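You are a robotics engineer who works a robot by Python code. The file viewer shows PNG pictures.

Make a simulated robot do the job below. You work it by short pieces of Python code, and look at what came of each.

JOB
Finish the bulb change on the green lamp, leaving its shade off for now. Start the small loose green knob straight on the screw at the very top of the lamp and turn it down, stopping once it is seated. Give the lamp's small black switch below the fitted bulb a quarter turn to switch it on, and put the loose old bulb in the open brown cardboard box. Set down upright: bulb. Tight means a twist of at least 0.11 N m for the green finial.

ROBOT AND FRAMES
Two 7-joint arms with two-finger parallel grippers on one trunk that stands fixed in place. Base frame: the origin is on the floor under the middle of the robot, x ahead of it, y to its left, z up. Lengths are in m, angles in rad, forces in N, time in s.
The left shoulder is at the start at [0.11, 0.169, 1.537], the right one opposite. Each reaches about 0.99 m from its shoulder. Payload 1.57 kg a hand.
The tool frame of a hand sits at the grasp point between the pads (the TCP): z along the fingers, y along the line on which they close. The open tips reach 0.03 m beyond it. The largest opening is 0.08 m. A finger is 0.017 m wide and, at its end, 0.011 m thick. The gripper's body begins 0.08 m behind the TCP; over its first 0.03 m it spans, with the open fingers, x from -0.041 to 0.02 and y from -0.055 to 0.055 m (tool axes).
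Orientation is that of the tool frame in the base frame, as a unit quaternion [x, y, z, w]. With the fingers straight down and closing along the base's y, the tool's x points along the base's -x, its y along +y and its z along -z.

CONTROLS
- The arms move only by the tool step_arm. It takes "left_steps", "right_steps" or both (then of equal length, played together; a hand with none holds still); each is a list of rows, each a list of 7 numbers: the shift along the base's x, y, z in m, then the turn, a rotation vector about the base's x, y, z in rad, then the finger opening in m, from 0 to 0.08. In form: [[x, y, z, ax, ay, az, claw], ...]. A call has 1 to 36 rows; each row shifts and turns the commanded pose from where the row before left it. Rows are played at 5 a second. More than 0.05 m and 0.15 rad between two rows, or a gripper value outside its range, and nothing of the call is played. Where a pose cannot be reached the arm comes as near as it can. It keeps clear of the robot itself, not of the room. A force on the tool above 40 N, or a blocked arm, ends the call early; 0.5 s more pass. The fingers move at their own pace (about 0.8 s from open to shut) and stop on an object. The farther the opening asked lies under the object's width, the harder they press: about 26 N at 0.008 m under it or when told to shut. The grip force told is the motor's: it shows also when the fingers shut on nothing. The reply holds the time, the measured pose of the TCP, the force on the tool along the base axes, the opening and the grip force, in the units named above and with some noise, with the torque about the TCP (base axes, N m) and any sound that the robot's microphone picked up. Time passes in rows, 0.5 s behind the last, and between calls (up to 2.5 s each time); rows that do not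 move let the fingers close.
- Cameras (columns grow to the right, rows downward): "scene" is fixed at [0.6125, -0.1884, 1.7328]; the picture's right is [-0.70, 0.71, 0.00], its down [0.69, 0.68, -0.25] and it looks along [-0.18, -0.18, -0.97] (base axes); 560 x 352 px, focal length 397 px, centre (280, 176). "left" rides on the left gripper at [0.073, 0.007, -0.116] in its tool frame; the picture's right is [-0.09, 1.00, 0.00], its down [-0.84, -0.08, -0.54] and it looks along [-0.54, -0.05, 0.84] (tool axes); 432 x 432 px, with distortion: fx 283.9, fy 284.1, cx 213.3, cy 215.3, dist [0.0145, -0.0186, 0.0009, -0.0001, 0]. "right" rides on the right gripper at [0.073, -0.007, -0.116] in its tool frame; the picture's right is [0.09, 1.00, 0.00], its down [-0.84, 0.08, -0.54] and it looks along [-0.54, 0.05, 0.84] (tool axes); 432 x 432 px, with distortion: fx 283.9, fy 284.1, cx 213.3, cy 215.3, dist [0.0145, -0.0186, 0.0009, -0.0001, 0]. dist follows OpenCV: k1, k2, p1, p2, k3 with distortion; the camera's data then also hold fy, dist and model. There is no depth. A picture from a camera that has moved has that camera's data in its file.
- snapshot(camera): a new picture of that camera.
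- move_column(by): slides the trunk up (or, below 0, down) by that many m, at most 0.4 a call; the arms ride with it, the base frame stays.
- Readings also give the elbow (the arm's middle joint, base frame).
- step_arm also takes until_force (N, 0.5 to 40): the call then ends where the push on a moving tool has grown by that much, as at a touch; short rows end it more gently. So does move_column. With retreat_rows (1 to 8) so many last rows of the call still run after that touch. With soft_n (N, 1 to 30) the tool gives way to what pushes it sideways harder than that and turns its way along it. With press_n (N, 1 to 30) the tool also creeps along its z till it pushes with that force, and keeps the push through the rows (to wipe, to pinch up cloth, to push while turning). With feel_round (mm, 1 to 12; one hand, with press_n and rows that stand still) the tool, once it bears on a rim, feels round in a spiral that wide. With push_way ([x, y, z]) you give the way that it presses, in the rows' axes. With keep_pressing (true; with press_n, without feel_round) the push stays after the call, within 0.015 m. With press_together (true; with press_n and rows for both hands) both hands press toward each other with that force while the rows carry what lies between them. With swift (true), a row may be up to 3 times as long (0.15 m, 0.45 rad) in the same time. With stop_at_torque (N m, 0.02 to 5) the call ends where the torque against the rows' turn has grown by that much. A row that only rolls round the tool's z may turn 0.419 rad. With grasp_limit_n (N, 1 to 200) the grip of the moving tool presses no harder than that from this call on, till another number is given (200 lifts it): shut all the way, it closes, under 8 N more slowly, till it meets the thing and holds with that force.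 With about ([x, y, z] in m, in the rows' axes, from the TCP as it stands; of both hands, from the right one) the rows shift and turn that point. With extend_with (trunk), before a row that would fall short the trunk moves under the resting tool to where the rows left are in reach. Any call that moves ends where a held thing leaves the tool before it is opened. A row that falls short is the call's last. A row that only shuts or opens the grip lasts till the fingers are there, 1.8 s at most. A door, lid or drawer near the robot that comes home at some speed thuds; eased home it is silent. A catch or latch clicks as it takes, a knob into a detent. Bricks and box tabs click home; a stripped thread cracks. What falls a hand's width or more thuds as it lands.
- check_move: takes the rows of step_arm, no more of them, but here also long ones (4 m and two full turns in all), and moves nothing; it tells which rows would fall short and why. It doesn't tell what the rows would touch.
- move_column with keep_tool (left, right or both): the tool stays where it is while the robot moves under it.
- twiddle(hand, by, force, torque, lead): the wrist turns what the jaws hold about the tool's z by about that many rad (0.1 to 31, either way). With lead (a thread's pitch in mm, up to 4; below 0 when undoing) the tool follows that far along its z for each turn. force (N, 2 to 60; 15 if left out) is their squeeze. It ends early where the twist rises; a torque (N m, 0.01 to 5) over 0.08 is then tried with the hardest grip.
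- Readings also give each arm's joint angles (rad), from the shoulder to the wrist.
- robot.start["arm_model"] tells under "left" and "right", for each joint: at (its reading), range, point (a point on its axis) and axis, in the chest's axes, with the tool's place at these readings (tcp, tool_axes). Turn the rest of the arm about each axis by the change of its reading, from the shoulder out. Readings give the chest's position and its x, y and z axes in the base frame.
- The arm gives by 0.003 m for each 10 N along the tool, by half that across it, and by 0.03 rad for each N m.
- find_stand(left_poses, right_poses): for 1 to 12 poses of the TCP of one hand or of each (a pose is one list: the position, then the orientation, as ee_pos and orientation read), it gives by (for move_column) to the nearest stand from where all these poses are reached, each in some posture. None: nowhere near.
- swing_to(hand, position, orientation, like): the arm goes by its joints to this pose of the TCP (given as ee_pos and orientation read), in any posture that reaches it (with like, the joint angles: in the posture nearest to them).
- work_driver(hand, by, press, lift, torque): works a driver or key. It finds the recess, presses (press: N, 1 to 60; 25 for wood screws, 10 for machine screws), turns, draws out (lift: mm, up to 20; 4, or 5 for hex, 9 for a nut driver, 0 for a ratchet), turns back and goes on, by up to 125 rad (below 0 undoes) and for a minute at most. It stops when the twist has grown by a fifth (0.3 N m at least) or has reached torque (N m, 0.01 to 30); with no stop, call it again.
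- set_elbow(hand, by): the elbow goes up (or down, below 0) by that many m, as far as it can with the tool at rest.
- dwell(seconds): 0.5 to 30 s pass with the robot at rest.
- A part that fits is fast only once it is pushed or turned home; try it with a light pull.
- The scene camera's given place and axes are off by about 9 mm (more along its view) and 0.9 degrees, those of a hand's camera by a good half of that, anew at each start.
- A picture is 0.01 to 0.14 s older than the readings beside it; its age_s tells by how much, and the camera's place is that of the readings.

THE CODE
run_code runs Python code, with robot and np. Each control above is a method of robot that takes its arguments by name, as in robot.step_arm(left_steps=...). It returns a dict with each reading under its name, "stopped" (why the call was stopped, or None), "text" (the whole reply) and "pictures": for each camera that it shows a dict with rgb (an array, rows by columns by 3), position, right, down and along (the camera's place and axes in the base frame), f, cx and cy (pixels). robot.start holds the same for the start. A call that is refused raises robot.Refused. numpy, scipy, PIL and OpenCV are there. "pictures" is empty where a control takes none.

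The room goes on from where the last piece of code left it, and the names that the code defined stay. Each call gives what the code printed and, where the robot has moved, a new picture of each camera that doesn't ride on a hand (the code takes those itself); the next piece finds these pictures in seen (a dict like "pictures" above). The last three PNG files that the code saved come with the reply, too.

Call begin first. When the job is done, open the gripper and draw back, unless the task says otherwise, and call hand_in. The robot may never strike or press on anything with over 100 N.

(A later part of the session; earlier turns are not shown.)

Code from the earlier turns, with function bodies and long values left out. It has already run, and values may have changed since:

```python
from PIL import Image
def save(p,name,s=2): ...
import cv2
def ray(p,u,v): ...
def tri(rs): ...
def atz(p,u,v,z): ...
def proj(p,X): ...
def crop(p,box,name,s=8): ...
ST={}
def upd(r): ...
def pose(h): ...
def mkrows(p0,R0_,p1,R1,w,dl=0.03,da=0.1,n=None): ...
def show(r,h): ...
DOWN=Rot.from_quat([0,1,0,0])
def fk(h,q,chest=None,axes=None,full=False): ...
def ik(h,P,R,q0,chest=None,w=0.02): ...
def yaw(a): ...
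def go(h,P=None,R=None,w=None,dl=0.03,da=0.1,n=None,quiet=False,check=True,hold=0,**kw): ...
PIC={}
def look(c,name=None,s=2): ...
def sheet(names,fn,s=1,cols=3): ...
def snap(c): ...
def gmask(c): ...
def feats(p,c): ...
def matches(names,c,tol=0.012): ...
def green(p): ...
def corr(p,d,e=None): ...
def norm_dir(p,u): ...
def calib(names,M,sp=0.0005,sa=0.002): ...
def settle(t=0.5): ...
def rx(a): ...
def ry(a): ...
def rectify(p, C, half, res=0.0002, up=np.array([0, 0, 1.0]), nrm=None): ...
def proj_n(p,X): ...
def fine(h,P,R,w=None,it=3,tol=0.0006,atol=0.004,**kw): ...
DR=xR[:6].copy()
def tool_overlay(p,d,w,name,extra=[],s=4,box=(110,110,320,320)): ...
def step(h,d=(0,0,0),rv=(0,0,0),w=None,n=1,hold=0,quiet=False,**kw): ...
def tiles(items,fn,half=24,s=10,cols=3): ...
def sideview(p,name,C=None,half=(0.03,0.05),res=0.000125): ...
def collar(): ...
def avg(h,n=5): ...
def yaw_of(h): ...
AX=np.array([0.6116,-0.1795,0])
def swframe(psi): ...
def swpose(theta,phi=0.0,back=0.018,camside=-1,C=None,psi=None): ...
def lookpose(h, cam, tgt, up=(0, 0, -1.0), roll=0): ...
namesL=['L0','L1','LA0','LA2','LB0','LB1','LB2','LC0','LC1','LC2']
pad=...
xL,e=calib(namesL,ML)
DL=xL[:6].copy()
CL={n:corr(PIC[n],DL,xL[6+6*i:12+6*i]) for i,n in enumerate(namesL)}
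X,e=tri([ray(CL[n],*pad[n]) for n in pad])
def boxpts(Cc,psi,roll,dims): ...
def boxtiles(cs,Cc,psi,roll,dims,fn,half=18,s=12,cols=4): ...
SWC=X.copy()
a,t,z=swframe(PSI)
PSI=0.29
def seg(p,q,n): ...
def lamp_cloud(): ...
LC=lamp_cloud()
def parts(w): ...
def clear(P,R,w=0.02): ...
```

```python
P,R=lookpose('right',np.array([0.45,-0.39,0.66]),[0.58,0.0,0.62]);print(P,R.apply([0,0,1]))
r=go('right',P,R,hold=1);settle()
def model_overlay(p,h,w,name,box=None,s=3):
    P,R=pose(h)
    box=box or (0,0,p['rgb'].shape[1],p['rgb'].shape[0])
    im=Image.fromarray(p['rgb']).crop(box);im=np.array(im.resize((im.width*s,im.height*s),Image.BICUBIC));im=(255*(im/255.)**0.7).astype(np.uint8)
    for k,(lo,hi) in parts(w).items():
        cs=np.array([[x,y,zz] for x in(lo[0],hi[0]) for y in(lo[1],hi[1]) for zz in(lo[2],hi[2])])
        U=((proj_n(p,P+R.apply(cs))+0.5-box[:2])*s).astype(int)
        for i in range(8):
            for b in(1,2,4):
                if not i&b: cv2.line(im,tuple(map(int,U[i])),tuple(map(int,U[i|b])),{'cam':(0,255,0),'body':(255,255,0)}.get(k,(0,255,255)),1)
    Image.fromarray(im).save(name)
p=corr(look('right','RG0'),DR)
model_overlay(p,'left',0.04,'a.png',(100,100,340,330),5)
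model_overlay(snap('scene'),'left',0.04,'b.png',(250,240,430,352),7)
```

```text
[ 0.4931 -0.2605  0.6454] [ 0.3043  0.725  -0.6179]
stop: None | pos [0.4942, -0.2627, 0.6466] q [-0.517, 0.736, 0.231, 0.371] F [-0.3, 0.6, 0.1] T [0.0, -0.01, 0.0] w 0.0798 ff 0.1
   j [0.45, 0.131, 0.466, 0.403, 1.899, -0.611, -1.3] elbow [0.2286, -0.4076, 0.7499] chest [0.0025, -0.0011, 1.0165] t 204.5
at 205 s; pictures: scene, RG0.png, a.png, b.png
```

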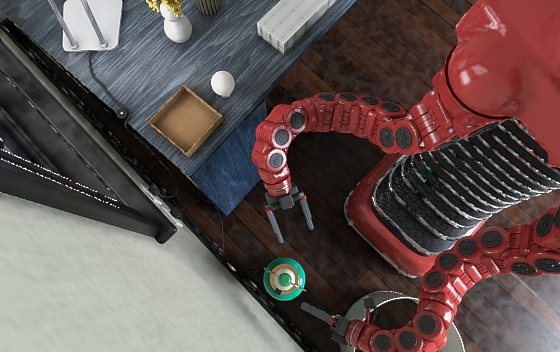

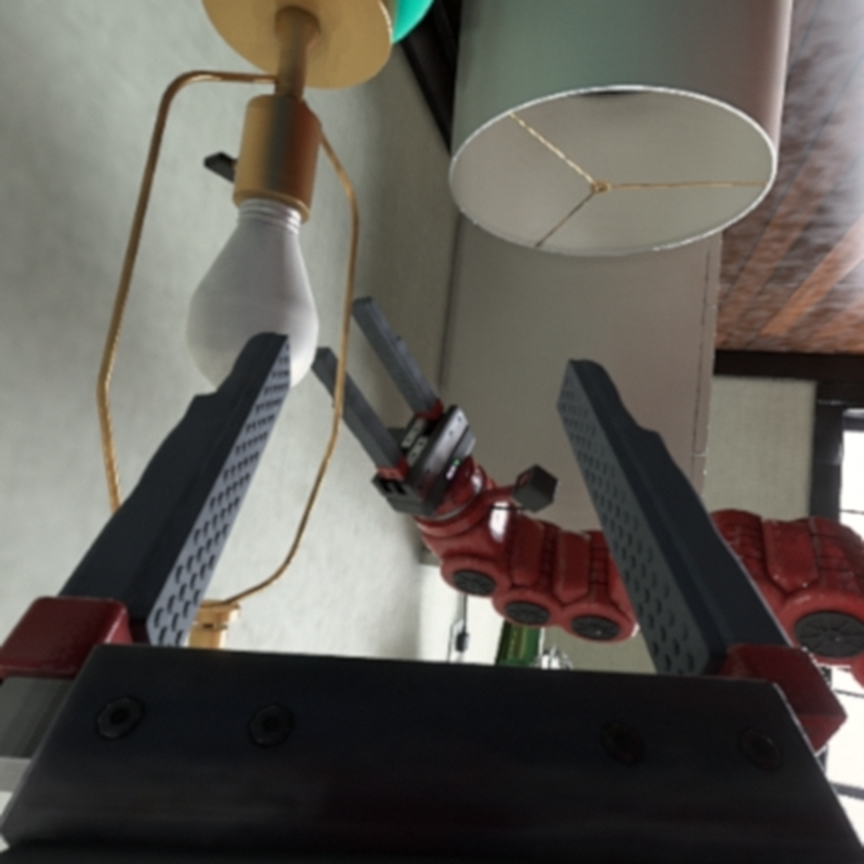

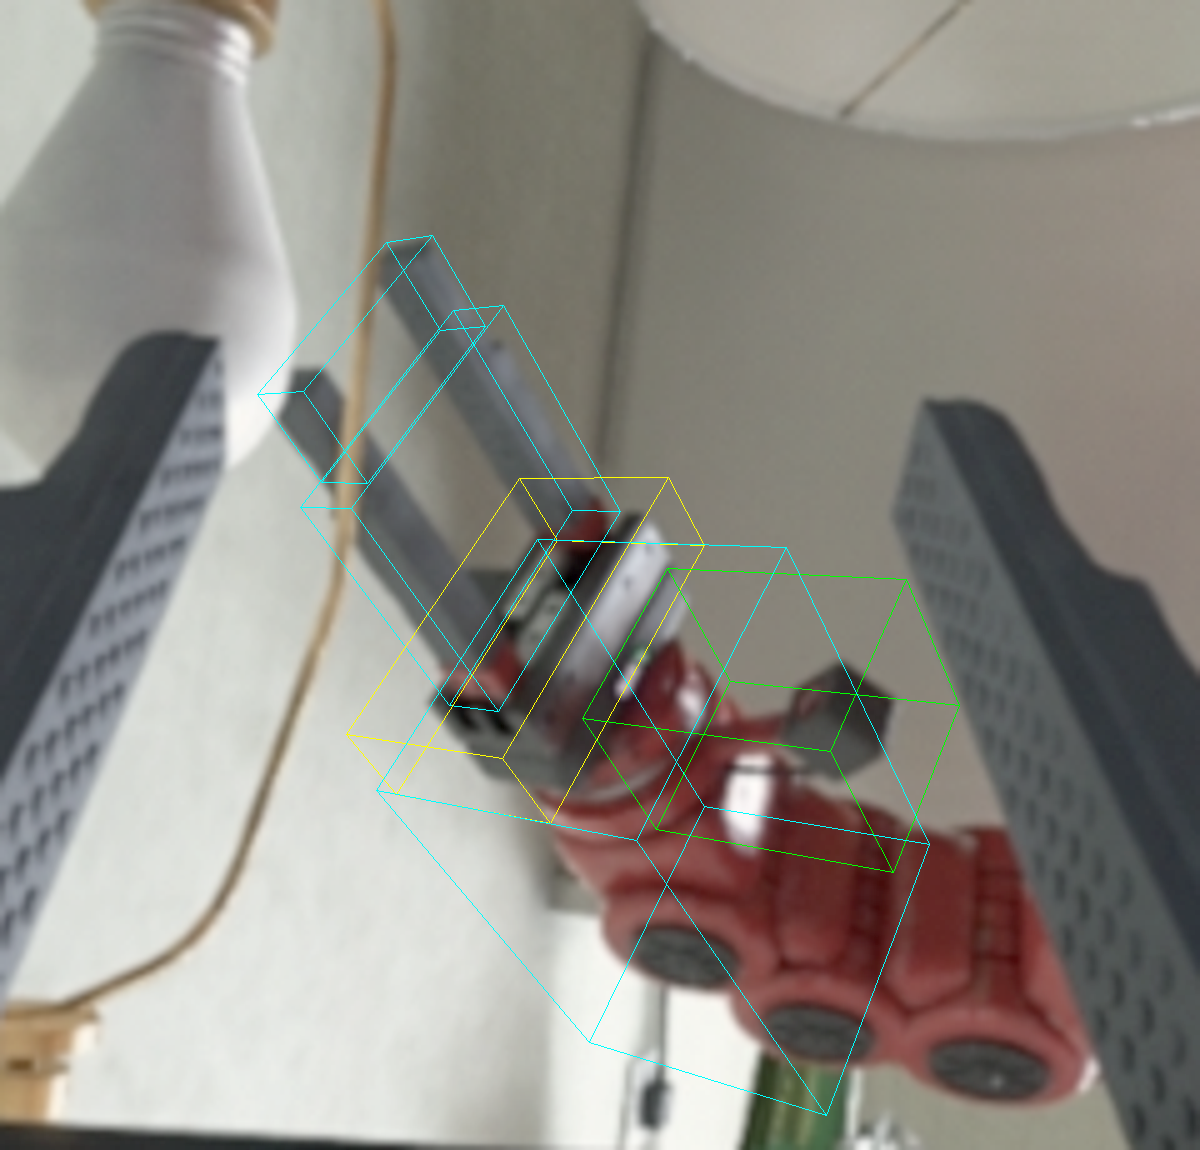

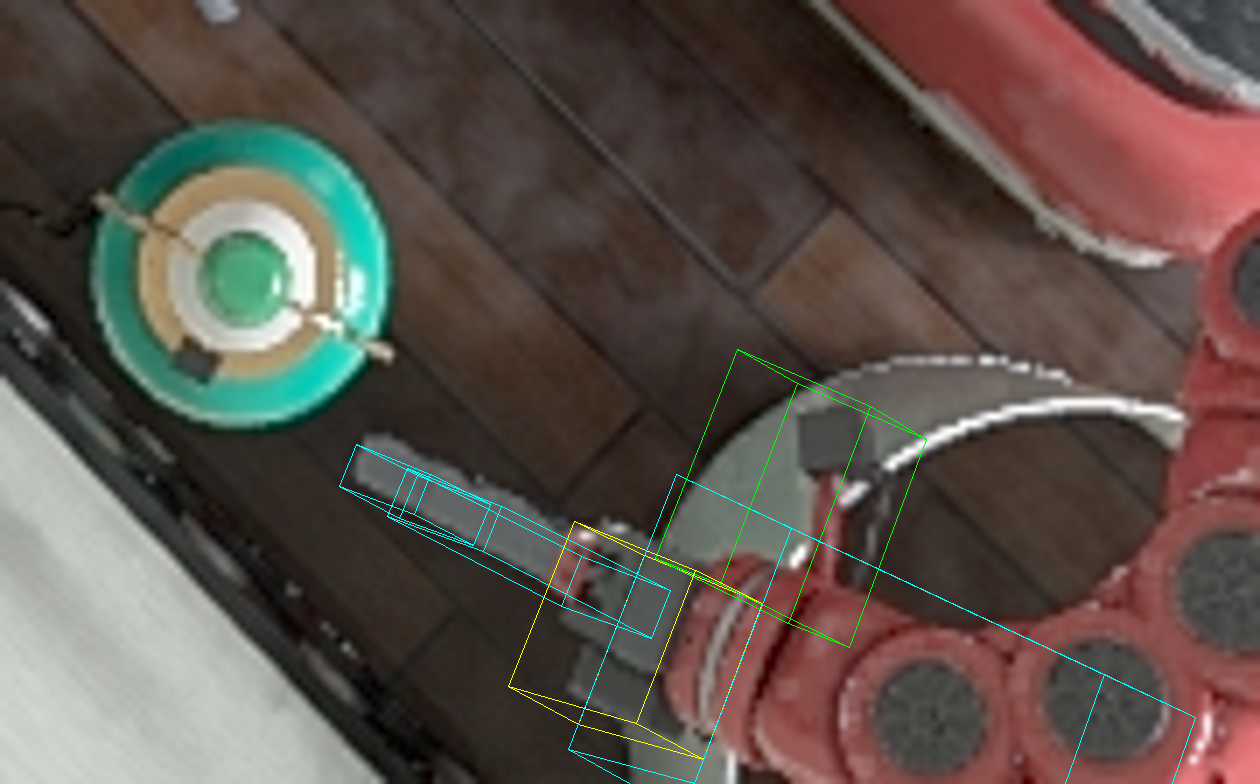

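```python
def parts(w):
    return {'fing':([-0.0085,-w/2-0.011,-0.0],[0.0085,w/2+0.011,0.03]),'fing2':([-0.0095,-w/2-0.017,-0.08],[0.0095,w/2+0.017,0.0]),
     'body':([-0.041,-0.044,-0.12],[0.021,0.044,-0.08]),'cam':([0.062,-0.01,-0.147],[0.10,0.024,-0.106]),'strut':([0.03,-0.003,-0.165],[0.078,0.016,-0.128]),
     'wr1':([-0.038,-0.038,-0.165],[0.038,0.038,-0.12]),'wr2':([-0.047,-0.052,-0.255],[0.047,0.052,-0.165])}
for phi in(8,13):
    print('phi',phi)
    for th in(-45,-40,-35,-30,0,45,50,55,60):
        print('  ',th,clear(*swpose(np.radians(th),np.radians(phi),back=0.02)))
r=go('right',[0.48,-0.37,0.57],yaw(0.6)*DOWN,hold=1)
P,R=swpose(np.radians(15),np.radians(5),back=0.12)
r=go('left',P,R,hold=1)
if r:
    r=upd(robot.move_column(by=-0.12,keep_tool='left'));show(r,'left');show(r,'right')
settle();look('left','LC3');look('right','RG1');
```

```text
phi 8
   -45 {'fing': (13, 77), 'fing2': (4, 76), 'body': (0, 48), 'cam': (12, 154), 'strut': (29, 126), 'wr1': (8, 54), 'wr2': (37, 46)}
   -40 {'fing': (13, 77), 'fing2': (8, 77), 'body': (3, 50), 'cam': (23, 157), 'strut': (41, 129), 'wr1': (20, 57), 'wr2': (50, 50)}
   -35 {'fing': (13, 77), 'fing2': (12, 78), 'body': (10, 52), 'cam': (33, 159), 'strut': (52, 131), 'wr1': (31, 60), 'wr2': (60, 53)}
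   -30 {'fing': (13, 77), 'fing2': (17, 79), 'body': (19, 54), 'cam': (44, 162), 'strut': (63, 134), 'wr1': (43, 63), 'wr2': (70, 57)}
   0 {'fing': (14, 80), 'fing2': (22, 84), 'body': (53, 64), 'cam': (75, 170), 'strut': (96, 142), 'wr1': (87, 73), 'wr2': (131, 71)}
   45 {'fing': (14, 77), 'fing2': (17, 76), 'body': (24, 48), 'cam': (25, 157), 'strut': (44, 129), 'wr1': (24, 54), 'wr2': (47, 46)}
   50 {'fing': (14, 77), 'fing2': (17, 76), 'body': (19, 45), 'cam': (15, 154), 'strut': (34, 126), 'wr1': (21, 51), 'wr2': (36, 42)}
   55 {'fing': (14, 76), 'fing2': (16, 75), 'body': (15, 43), 'cam': (5, 151), 'strut': (23, 123), 'wr1': (21, 48), 'wr2': (26, 37)}
   60 {'fing': (13, 76), 'fing2': (14, 74), 'body': (12, 40), 'cam': (0, 149), 'strut': (12, 119), 'wr1': (21, 45), 'wr2': (19, 33)}
phi 13
   -45 {'fing': (13, 77), 'fing2': (7, 73), 'body': (0, 38), 'cam': (14, 143), 'strut': (32, 113), 'wr1': (14, 42), 'wr2': (43, 28)}
   -40 {'fing': (13, 78), 'fing2': (11, 75), 'body': (6, 41), 'cam': (25, 146), 'strut': (44, 116), 'wr1': (24, 45), 'wr2': (55, 34)}
   -35 {'fing': (13, 78), 'fing2': (15, 76), 'body': (13, 44), 'cam': (35, 149), 'strut': (56, 119), 'wr1': (36, 48), 'wr2': (65, 37)}
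   -30 {'fing': (13, 78), 'fing2': (19, 77), 'body': (23, 46), 'cam': (46, 151), 'strut': (67, 121), 'wr1': (47, 50), 'wr2': (74, 41)}
   0 {'fing': (14, 81), 'fing2': (24, 82), 'body': (59, 55), 'cam': (79, 160), 'strut': (101, 129), 'wr1': (92, 61), 'wr2': (135, 55)}
   45 {'fing': (13, 77), 'fing2': (18, 73), 'body': (30, 38), 'cam': (28, 145), 'strut': (48, 115), 'wr1': (36, 42), 'wr2': (57, 28)}
   50 {'fing': (13, 76), 'fing2': (18, 71), 'body': (26, 35), 'cam': (18, 142), 'strut': (37, 112), 'wr1': (34, 38), 'wr2': (48, 23)}
   55 {'fing': (13, 76), 'fing2': (19, 69), 'body': (22, 32), 'cam': (8, 138), 'strut': (26, 108), 'wr1': (34, 34), 'wr2': (40, 17)}
   60 {'fing': (13, 75), 'fing2': (18, 66), 'body': (20, 29), 'cam': (0, 135), 'strut': (16, 104), 'wr1': (34, 30), 'wr2': (35, 11)}
stop: None | pos [0.4797, -0.3701, 0.5688] q [-0.294, 0.956, 0.002, 0.0] F [-0.8, 0.7, 0.1] T [0.04, 0.02, 0.01] w 0.0798 ff 0.0
   j [0.148, 0.133, 0.576, 0.438, 1.23, -0.677, -0.562] elbow [0.2835, -0.3772, 0.7935] chest [0.001, -0.0013, 1.014] t 207.6
stop: None | pos [0.6294, -0.0511, 0.5399] q [-0.087, 0.789, -0.605, 0.056] F [-0.3, 0.0, -0.6] T [0.01, 0.01, 0.03] w 0.0399 ff 0.1
   j [0.576, 0.262, -0.251, 0.051, 1.023, -0.429, -0.421] elbow [0.4105, 0.2164, 0.7014] chest [0.0012, -0.001, 1.0145] t 209.9
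stop: None | pos [0.6288, -0.0505, 0.542] q [-0.085, 0.789, -0.606, 0.055] F [0.9, 0.1, -0.5] T [-0.01, 0.0, -0.03] w 0.0399 ff 0.0
   j [0.675, 0.157, -0.403, 0.264, 0.618, -0.567, 0.075] elbow [0.3821, 0.1732, 0.6014] chest [0.0029, -0.0, 0.8991] t 212.3
stop: None | pos [0.4791, -0.3697, 0.4491] q [-0.296, 0.955, 0.001, 0.001] F [-1.3, 0.2, 0.0] T [-0.01, -0.01, -0.03] w 0.0798 ff 0.0
   j [0.145, 0.131, 0.571, 0.436, 1.213, -0.675, -0.571] elbow [0.2855, -0.3757, 0.6736] chest [0.0029, -0.0, 0.8991] t 212.3
at 213 s; pictures: scene, LC3.png, RG1.png
```

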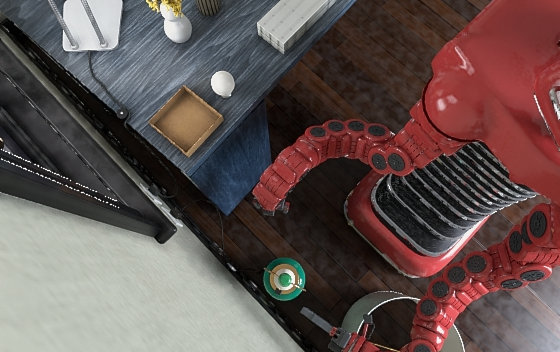

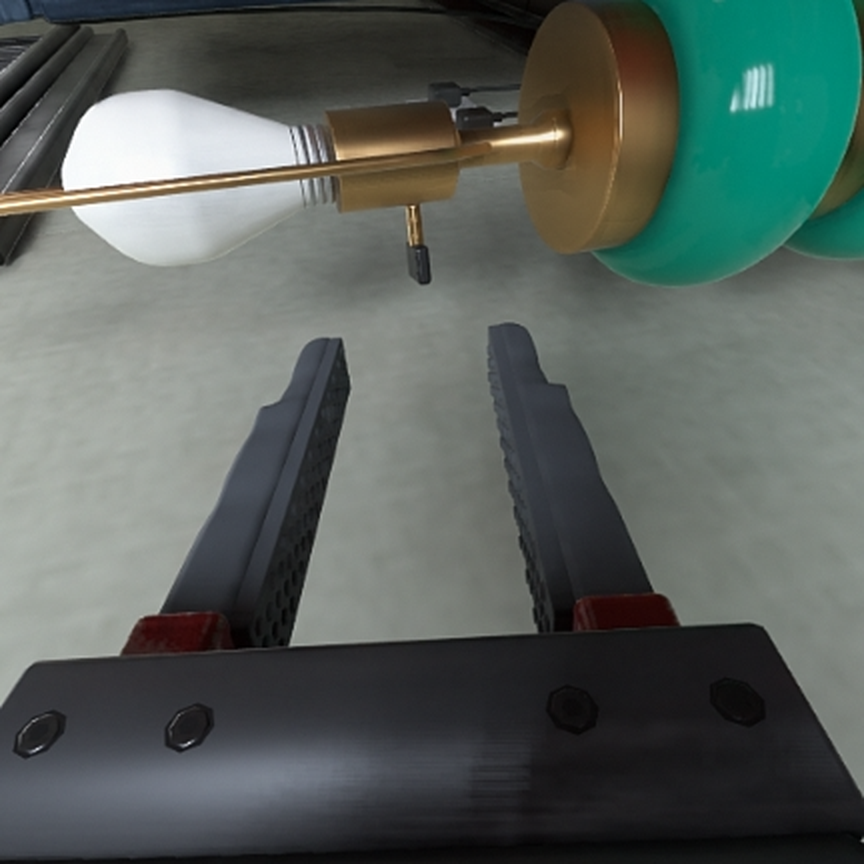

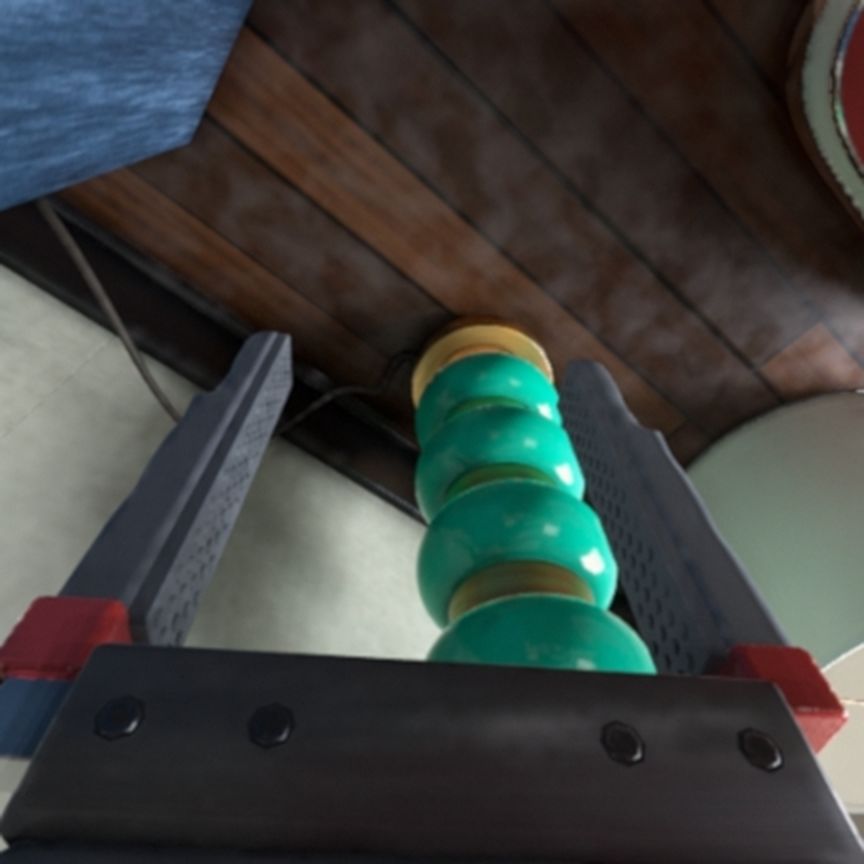

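```python
PHI=np.radians(10)
def arc_rows(h,poses,w,start=None):
    p0,R0_=pose(h) if start is None else start; rows=[]
    for P,R in poses:
        rows+=mkrows(p0,R0_,P,R,w,0.045,0.14);p0,R0_=P,R
    return rows
for rng in[(-35,-15,0,25,52),(-35,0),(0,25,52),(-30,0,45)]:
    ps=[list(map(float,np.r_[P,R.as_quat()])) for P,R in[swpose(np.radians(th),PHI,back=0.02) for th in rng]]
    print(rng,robot.find_stand(left_poses=ps)['text'])
for ch in(0.9,0.8,0.75,0.7,0.65):
    q=ST['left_joint angles'];print(ch)
    for th in(52,25,0,-20,-35):
        P,R=swpose(np.radians(th),PHI,back=0.02)
        q,e1,e2=ik('left',P,R,q,chest=[0.003,0,ch]);pts=fk('left',q,[0.003,0,ch],full=True)[2]
        print('  ',th,round(e1,3),round(e2,3),np.round(q,2),np.round(pts[3],2),np.round(pts[5],2))
for sg in(1,-1):
    ths=(0,10,20,30,40,52) if sg>0 else (0,-7,-14,-21,-28,-35)
    print(robot.check_move(left_steps=arc_rows('left',[swpose(np.radians(th),PHI,back=0.02) for th in ths],0.02))['text'])
```

```text
(-35, -15, 0, 25, 52) by: -0.2
(-35, 0) by: -0.2
(0, 25, 52) by: -0.2
(-30, 0, 45) by: -0.2
0.9
   52 0.0 0.0 [ 0.15  0.35 -0.3   0.21  0.35 -0.57  0.68] [0.48 0.08 0.69] [ 0.65 -0.02  0.69]
   25 0.0 0.0 [ 0.25  0.28 -0.24  0.2   0.81 -0.49  0.27] [0.45 0.14 0.62] [0.63 0.04 0.61]
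   0 0.005 0.027 [-0.14  0.31  0.08 -0.01  1.73 -0.5  -0.69] [0.47 0.14 0.63] [0.62 0.07 0.52]
   -20 0.03 0.16 [-0.19  0.28  0.08 -0.05  2.01 -0.55 -0.94] [0.45 0.13 0.6 ] [0.58 0.06 0.47]
   -35 0.051 0.275 [-0.24  0.26  0.08 -0.06  2.19 -0.6  -1.05] [0.43 0.12 0.59] [0.56 0.05 0.45]
0.8
   52 0.0 0.0 [ 0.23  0.41 -0.38  0.23  0.39 -0.62  0.86] [0.49 0.09 0.64] [ 0.65 -0.02  0.69]
   25 0.0 0.0 [ 0.37  0.29 -0.38  0.27  0.63 -0.56  0.56] [0.45 0.12 0.56] [0.63 0.04 0.61]
   0 0.0 0.0 [ 0.3   0.27 -0.22  0.18  1.27 -0.47 -0.  ] [0.45 0.16 0.51] [0.62 0.07 0.51]
   -20 0.001 0.008 [-0.16  0.32  0.06 -0.03  1.99 -0.58 -0.8 ] [0.47 0.13 0.54] [0.63 0.05 0.43]
   -35 0.02 0.11 [-0.23  0.3   0.07 -0.06  2.19 -0.63 -0.94] [0.46 0.11 0.52] [0.6  0.04 0.4 ]
0.75
   52 0.0 0.0 [ 0.24  0.45 -0.37  0.22  0.48 -0.64  0.95] [0.5  0.09 0.62] [ 0.65 -0.02  0.69]
   25 0.0 0.0 [ 0.38  0.32 -0.4   0.29  0.64 -0.58  0.7 ] [0.46 0.12 0.53] [0.63 0.04 0.61]
   0 0.0 0.0 [ 0.36  0.27 -0.3   0.23  1.14 -0.49  0.22] [0.45 0.15 0.47] [0.62 0.07 0.51]
   -20 0.0 0.001 [ 0.13  0.28 -0.12  0.09  1.8  -0.5  -0.46] [0.46 0.15 0.46] [0.63 0.05 0.43]
   -35 0.007 0.038 [-0.23  0.32  0.07 -0.06  2.19 -0.63 -0.89] [0.47 0.11 0.49] [0.62 0.03 0.38]
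0.7
   52 0.0 0.0 [ 0.21  0.5  -0.34  0.21  0.59 -0.65  1.03] [0.51 0.1  0.61] [ 0.65 -0.02  0.69]
   25 0.0 0.0 [ 0.37  0.36 -0.4   0.3   0.7  -0.6   0.83] [0.48 0.13 0.5 ] [0.63 0.04 0.61]
   0 0.0 0.0 [ 0.38  0.29 -0.33  0.26  1.09 -0.5   0.41] [0.45 0.14 0.44] [0.62 0.07 0.51]
   -20 0.0 0.0 [ 0.23  0.28 -0.2   0.15  1.67 -0.47 -0.21] [0.45 0.15 0.42] [0.63 0.05 0.43]
   -35 0.0 0.001 [-0.03  0.31 -0.06  0.02  2.12 -0.56 -0.7 ] [0.47 0.12 0.43] [0.64 0.03 0.38]
0.65
   52 0.0 0.0 [ 0.17  0.54 -0.29  0.19  0.71 -0.66  1.07] [0.52 0.1  0.6 ] [ 0.65 -0.02  0.69]
   25 0.0 0.0 [ 0.35  0.41 -0.38  0.3   0.79 -0.6   0.96] [0.5  0.13 0.49] [0.63 0.04 0.61]
   0 0.0 0.0 [ 0.37  0.31 -0.34  0.29  1.08 -0.51  0.59] [0.47 0.14 0.41] [0.62 0.07 0.51]
   -20 0.0 0.0 [ 0.27  0.29 -0.24  0.2   1.59 -0.45  0.01] [0.46 0.15 0.38] [0.63 0.05 0.43]
   -35 0.0 0.0 [ 0.09  0.3  -0.14  0.1   2.03 -0.5  -0.49] [0.46 0.13 0.37] [0.64 0.03 0.38]
left hand would fall short: row 3 (row 3: the arm can't take that pose from this posture; short by 0.005 m and 0.017 rad; another posture of the arm reaches the last pose; with extend_with the robot looks for a place from which the rows are in reach)
left hand would fall short: row 3, 4, 5, 6, 7, 8 (row 3: the arm can't take that pose from this posture; short by 0.005 m and 0.017 rad; the last pose is in reach with the trunk moved by -0.2 m; with extend_with the robot looks for a place from which the rows are in reach)
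at 213 s; pictures: scene
```

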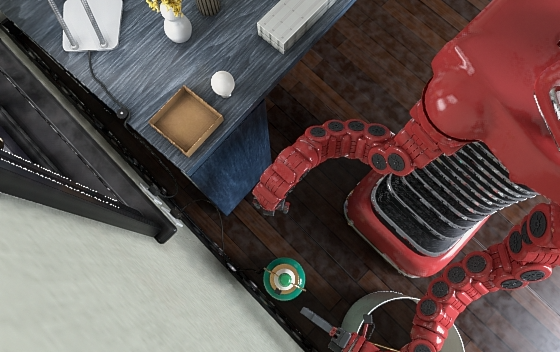

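```python
P,R=swpose(np.radians(5),np.radians(8),back=0.10)
r=upd(robot.move_column(by=-0.10,keep_tool='left'));show(r,'left');show(r,'right')
r=go('left',P,R,w=0.03,hold=1)
if r and r['left_elbow'][2]>0.48:
    r=upd(robot.move_column(by=-0.09,keep_tool='left'));show(r,'left');show(r,'right')
settle();look('left','LC4');
c=corr(PIC['RG0'],DR);c1=corr(PIC['L1'],DL)
print('rim near pt', atz(c,453/2,185/2,0.27),atz(c,453/2,185/2,0.29),atz(c,775/2,170/2,0.27),atz(c,775/2,170/2,0.29),atz(c,610/2,87/2,0.27),atz(c,610/2,87/2,0.29),atz(c,610/2,253/2,0.27),atz(c,610/2,253/2,0.29))
```

```text
stop: None | pos [0.629, -0.0508, 0.5417] q [-0.085, 0.789, -0.606, 0.055] F [0.1, -0.5, -0.3] T [0.02, 0.03, 0.01] w 0.0399 ff 0.1
   j [0.646, 0.166, -0.487, 0.339, 0.513, -0.632, 0.319] elbow [0.3939, 0.1598, 0.5511] chest [0.0022, -0.001, 0.7977] t 215.0
stop: None | pos [0.4793, -0.3685, 0.3484] q [-0.295, 0.955, 0.0, 0.001] F [0.1, -0.8, -0.5] T [-0.01, 0.01, -0.05] w 0.0798 ff 0.0
   j [0.171, 0.134, 0.55, 0.443, 1.187, -0.684, -0.569] elbow [0.2865, -0.376, 0.5736] chest [0.0022, -0.001, 0.7977] t 215.0
stop: None | pos [0.6376, -0.0696, 0.5178] q [-0.061, 0.734, -0.675, 0.044] F [0.3, 0.0, -0.2] T [0.0, -0.01, -0.02] w 0.03 ff 0.0
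   j [0.78, 0.188, -0.471, 0.216, 0.737, -0.55, 0.091] elbow [0.4032, 0.1791, 0.5296] chest [0.0022, -0.001, 0.7977] t 216.1
stop: None | pos [0.6369, -0.0681, 0.5196] q [-0.061, 0.735, -0.674, 0.045] F [0.7, 0.2, -0.1] T [0.0, -0.01, -0.01] w 0.03 ff 0.0
   j [0.775, 0.199, -0.552, 0.271, 0.648, -0.585, 0.328] elbow [0.4128, 0.1687, 0.4837] chest [0.0014, -0.0011, 0.7079] t 217.9
stop: None | pos [0.4797, -0.3689, 0.2601] q [-0.295, 0.955, 0.0, 0.001] F [-0.4, -0.3, -0.2] T [-0.04, 0.02, -0.01] w 0.0798 ff 0.2
   j [0.166, 0.134, 0.553, 0.442, 1.19, -0.684, -0.569] elbow [0.2878, -0.3761, 0.4821] chest [0.0014, -0.0011, 0.7079] t 217.9
rim near pt [0.6746 0.2798 0.27  ] [0.6632 0.245  0.29  ] [0.3012 0.2814 0.27  ] [0.3089 0.2465 0.29  ] [0.4791 0.1225 0.27  ] [0.4777 0.0957 0.29  ] [0.4751 0.4993 0.27  ] [0.4739 0.4533 0.29  ]
at 218 s; pictures: scene, LC4.png
```

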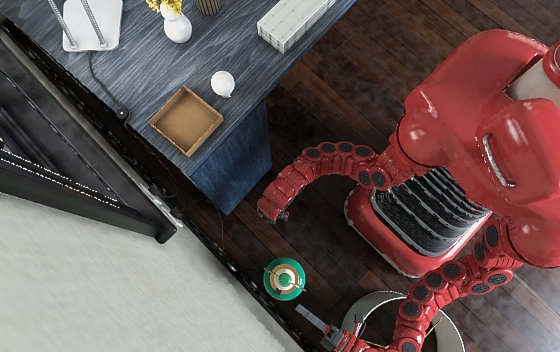

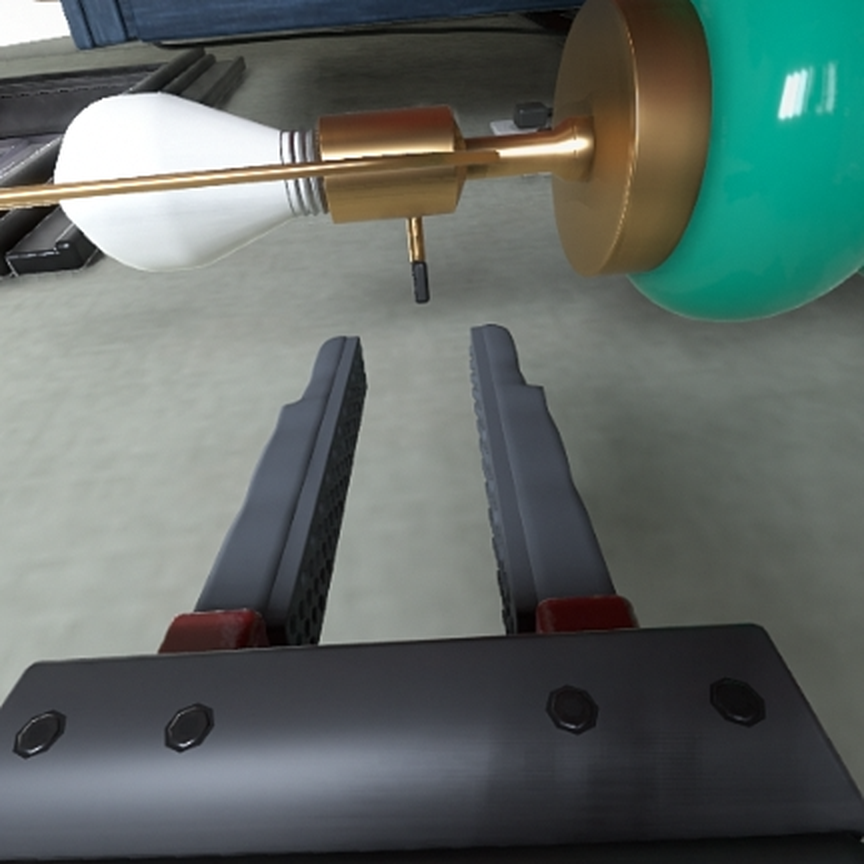

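```python
for i,th in enumerate((-25,25,0)):
    if th==25: go('left',*swpose(0,PHI,back=0.07),quiet=True)
    P,R=swpose(np.radians(th),PHI,back=0.07)
    r=go('left',P,R,dl=0.015,da=0.06,hold=2,until_force=6)
    if r is None or r['stopped']: break
    settle();print('err',pose('left')[0]-P,(pose('left')[1]*R.inv()).as_rotvec())
    PIC['LD%d'%i]=look('left')
    if th==-25: save(snap('scene'),'s.png',2)
boxtiles([corr(PIC[n],DL) for n in['LC3','LC4','LD0','LD1','LD2']],SWC,PSI,0,(0.016,0.018,0.005),'a.png',half=22,s=11,cols=3)
```

```text
stop: None | pos [0.6454, -0.1038, 0.4809] q [0.004, -0.538, 0.839, -0.079] F [-0.1, -0.6, -0.5] T [0.03, -0.02, -0.02] w 0.03 ff 0.0
   j [0.454, 0.309, -0.271, 0.037, 1.717, -0.513, -0.548] elbow [0.4438, 0.1827, 0.436] chest [0.0018, -0.0004, 0.7114] t 221.1
err [-0.0001  0.0006  0.0002] [-0.0031 -0.0027  0.0052]
stop: None | pos [0.647, -0.1066, 0.5406] q [-0.074, 0.839, -0.539, 0.003] F [-0.5, 1.1, -0.2] T [0.01, -0.02, -0.04] w 0.03 ff 0.0
   j [0.763, 0.347, -0.592, 0.197, 0.553, -0.545, 0.6] elbow [0.4515, 0.1746, 0.576] chest [0.0016, -0.0004, 0.7097] t 225.2
err [ 0.0015 -0.0021  0.0018] [ 0.0027  0.0045 -0.003 ]
stop: None | pos [0.6424, -0.0974, 0.5079] q [-0.04, 0.706, -0.706, 0.042] F [-0.4, -0.6, -0.5] T [0.01, 0.01, 0.01] w 0.03 ff 0.1
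   j [0.723, 0.227, -0.492, 0.215, 0.855, -0.529, 0.188] elbow [0.4202, 0.1674, 0.4719] chest [0.0014, 0.0002, 0.7107] t 228.1
err [-0.0012  0.0009 -0.002 ] [ 0.0001 -0.0014 -0.0009]
at 229 s; pictures: scene, s.png, a.png
```

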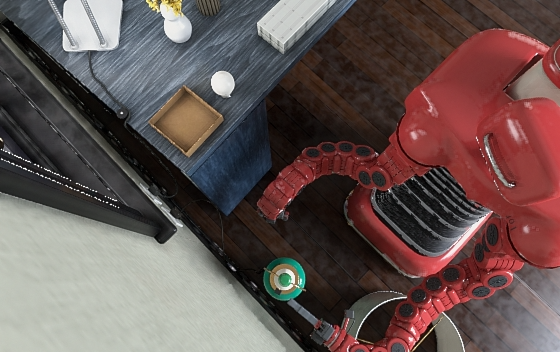

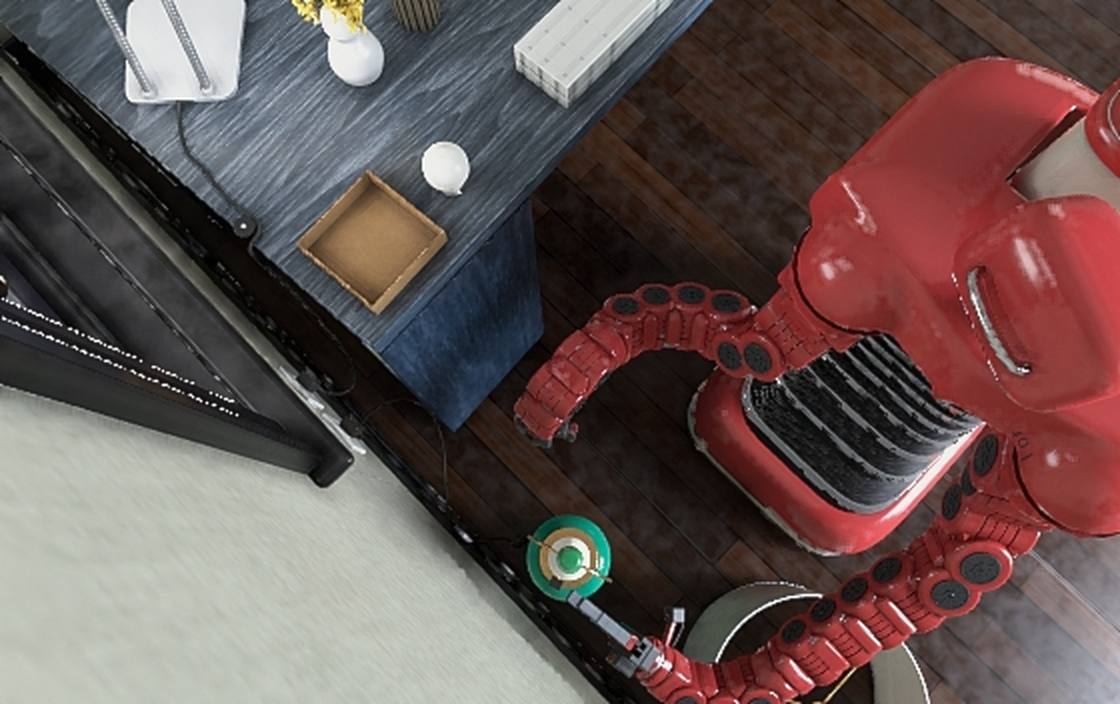

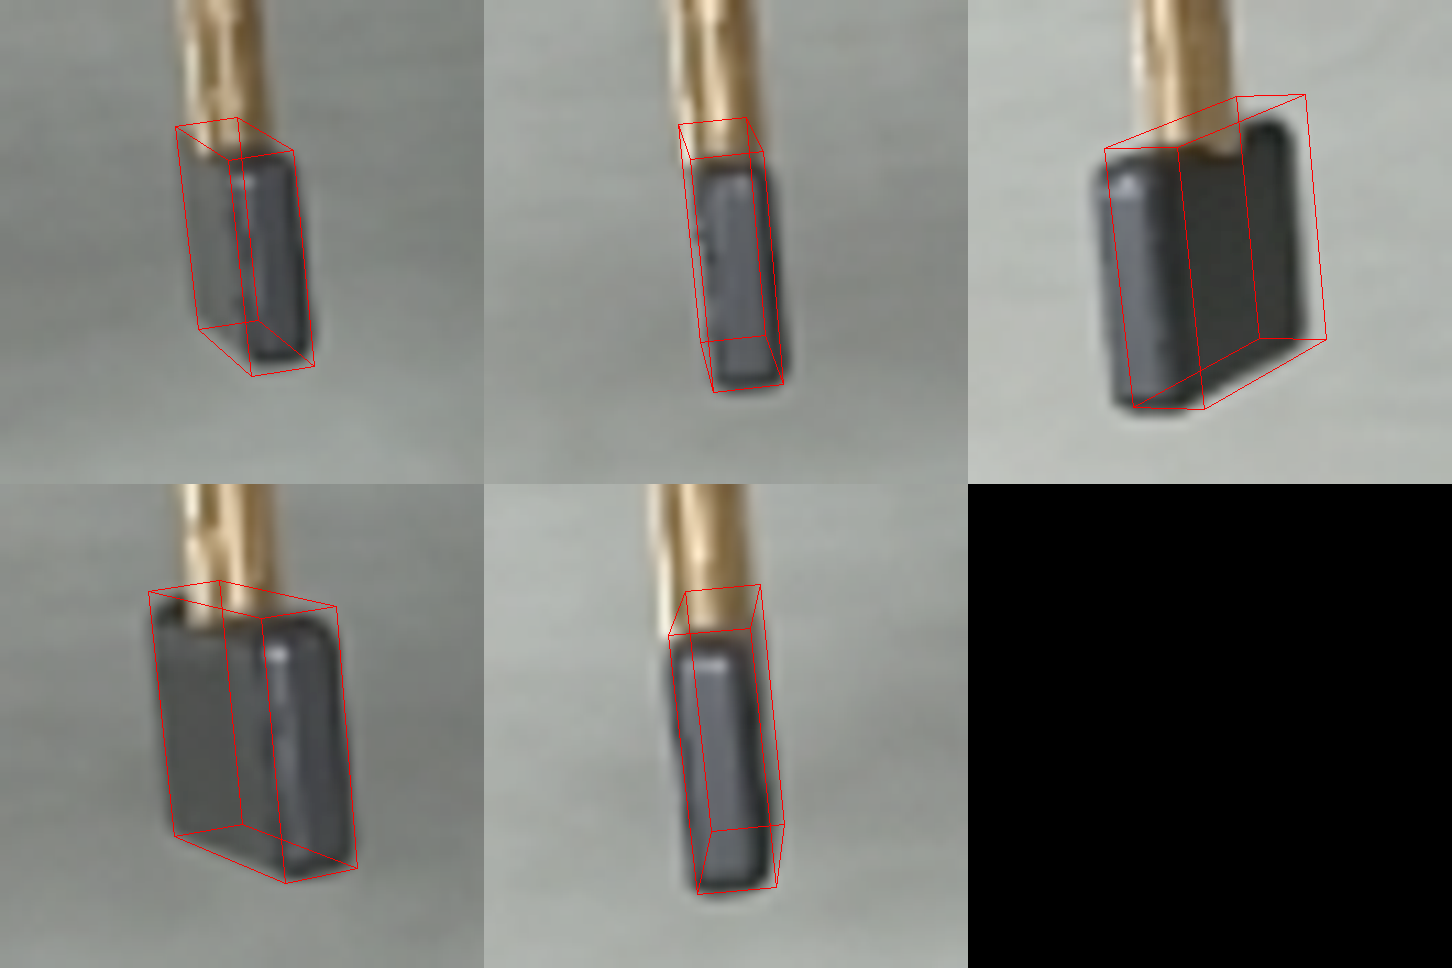

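```python
a,t,z=swframe(PSI)
SWC=np.array([0.6518,-0.1677,0.5099])
P,R=swpose(0,PHI,back=0.045)
r=go('left',P,R,w=0.026,dl=0.01,hold=1,until_force=4)
fine('left',P,R,it=2,tol=0.0009)
P,R=swpose(0,PHI,back=0.02)
r=go('left',P,R,dl=0.005,hold=2,until_force=4)
settle();print('err',pose('left')[0]-P,(pose('left')[1]*R.inv()).as_rotvec())
p=look('left','LE0')
def swview(p,name,roll=0,w=None):
    c=corr(p,DL);box=(150,110,280,240);s=8
    im=Image.fromarray(p['rgb']).crop(box);im=np.array(im.resize((im.width*s,im.height*s),Image.BICUBIC));im=(255*(im/255.)**0.7).astype(np.uint8)
    U=((proj_n(c,boxpts(SWC,PSI,roll,(0.016,0.018,0.005)))+0.5-box[:2])*s).astype(int)
    for i in range(8):
        for b in(1,2,4):
            if not i&b: cv2.line(im,tuple(map(int,U[i])),tuple(map(int,U[i|b])),(255,0,0),1)
    Image.fromarray(im).save(name)
swview(p,'a.png')
```

```text
stop: None | pos [0.6477, -0.1224, 0.5122] q [-0.043, 0.706, -0.706, 0.042] F [0.0, 0.5, 0.1] T [-0.04, -0.01, 0.0] w 0.0258 ff 0.1
   j [0.698, 0.241, -0.506, 0.194, 0.853, -0.496, 0.178] elbow [0.4255, 0.1589, 0.4775] chest [0.0014, 0.0001, 0.7107] t 230.1
stop: None | pos [0.6463, -0.1227, 0.5095] q [0.041, -0.706, 0.706, -0.039] F [-0.8, 1.1, 0.3] T [0.02, 0.02, 0.03] w 0.0258 ff 0.0
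   j [0.698, 0.244, -0.503, 0.188, 0.867, -0.494, 0.169] elbow [0.4271, 0.1629, 0.4813] chest [0.0015, 0.0001, 0.7107] t 232.6
stop: None | pos [0.6502, -0.1485, 0.5106] q [0.036, -0.705, 0.707, -0.041] F [0.8, -0.3, 0.6] T [0.0, -0.01, 0.01] w 0.0258 ff 0.2
   j [0.665, 0.269, -0.501, 0.159, 0.918, -0.459, 0.12] elbow [0.434, 0.1555, 0.4844] chest [0.0015, 0.0001, 0.7107] t 234.4
err [ 0.0006 -0.0007  0.0007] [-0.0024 -0.0072 -0.0065]
at 235 s; pictures: scene, LE0.png, a.png
```

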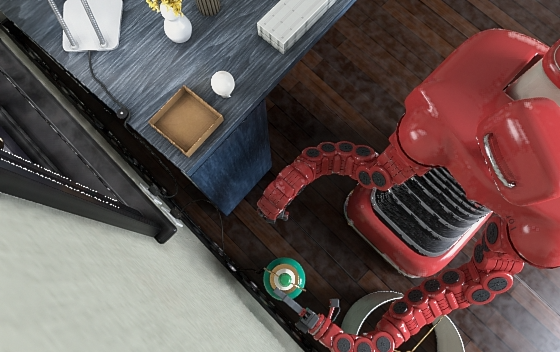

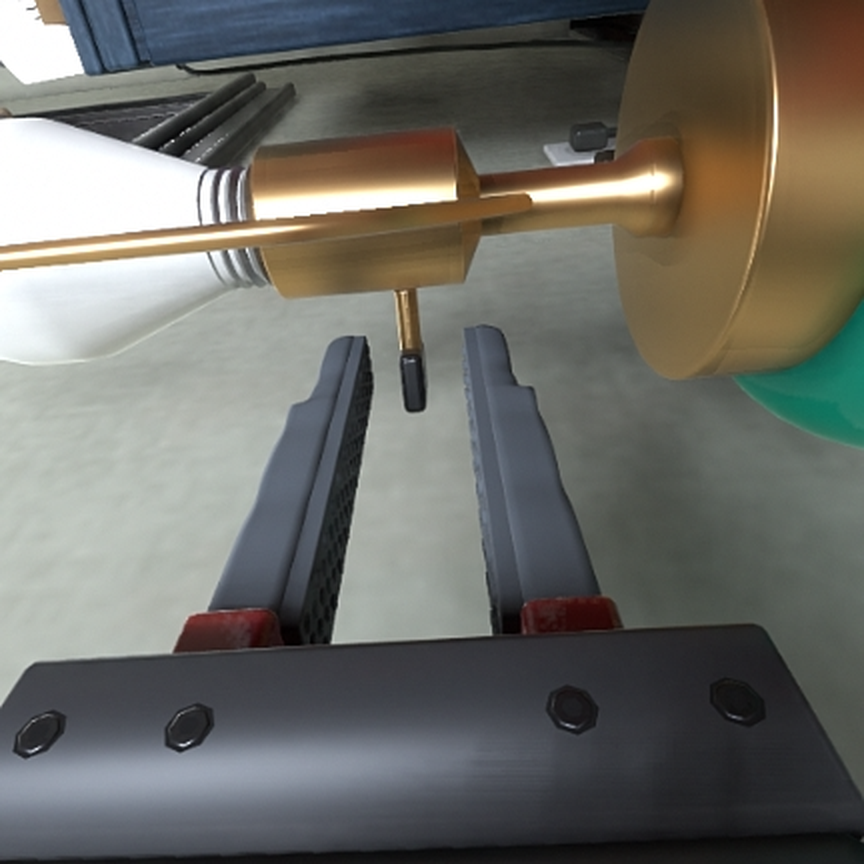

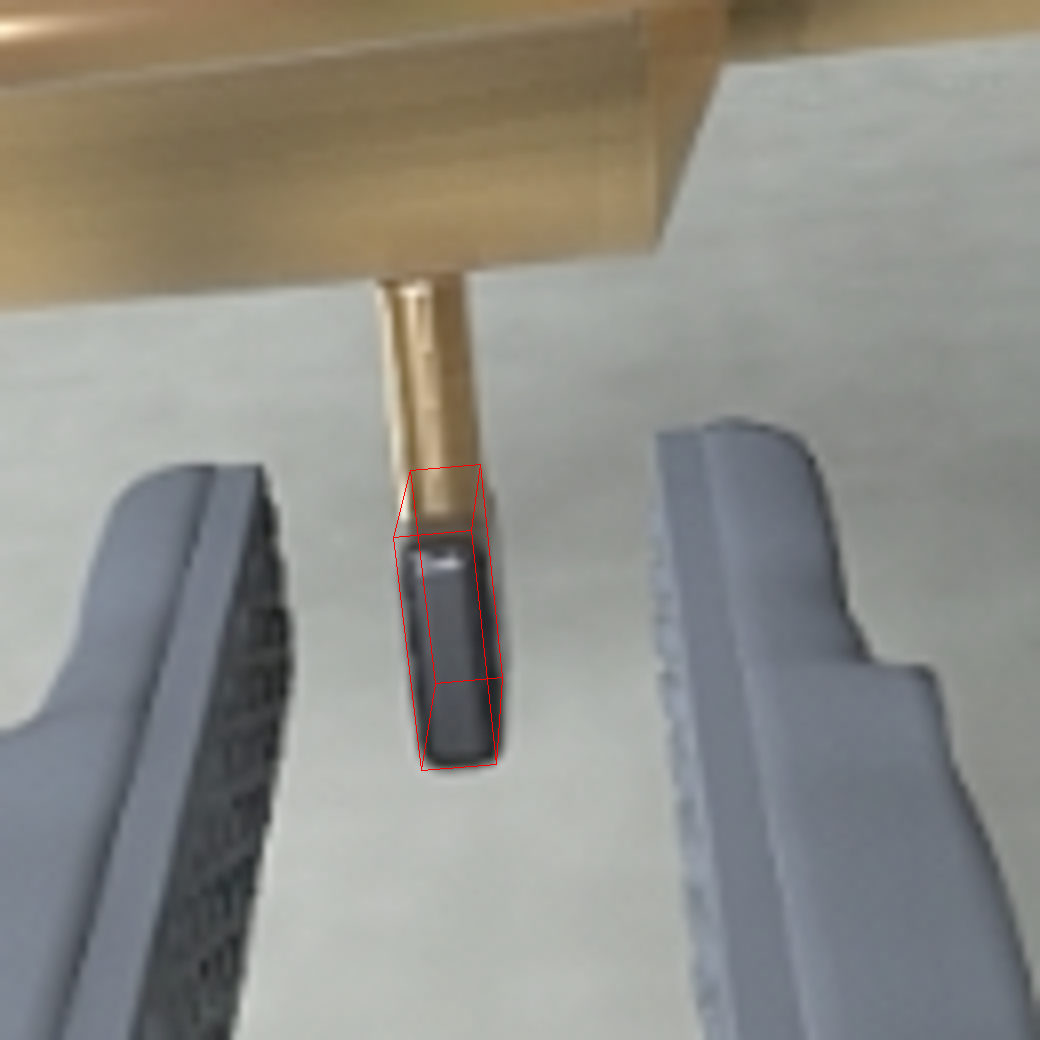

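```python
r=step('left',(0,0,0.001),w=0.012,hold=3)
settle();show(ST,'left')
p=look('left');swview(p,'a.png');tool_overlay(p,DL,0.012,'b.png',s=8,box=(150,110,280,240))
```

```text
stop: None | pos [0.6497, -0.1482, 0.5106] q [0.036, -0.706, 0.706, -0.041] F [0.2, -0.8, -0.1] T [0.02, 0.01, 0.0] w 0.012 ff 0.0
   j [0.667, 0.269, -0.503, 0.161, 0.915, -0.459, 0.124] elbow [0.4363, 0.1511, 0.4865] chest [0.0015, 0.0001, 0.7107] t 235.8
stop: None | pos [0.6496, -0.1483, 0.5106] q [0.036, -0.706, 0.706, -0.041] F [-0.9, 0.1, 0.6] T [0.0, -0.02, 0.02] w 0.012 ff 0.1
   j [0.667, 0.269, -0.503, 0.161, 0.915, -0.459, 0.124] elbow [0.4363, 0.1511, 0.4865] chest [0.0015, 0.0001, 0.7107] t 236.3
at 236 s; pictures: scene, a.png, b.png
```

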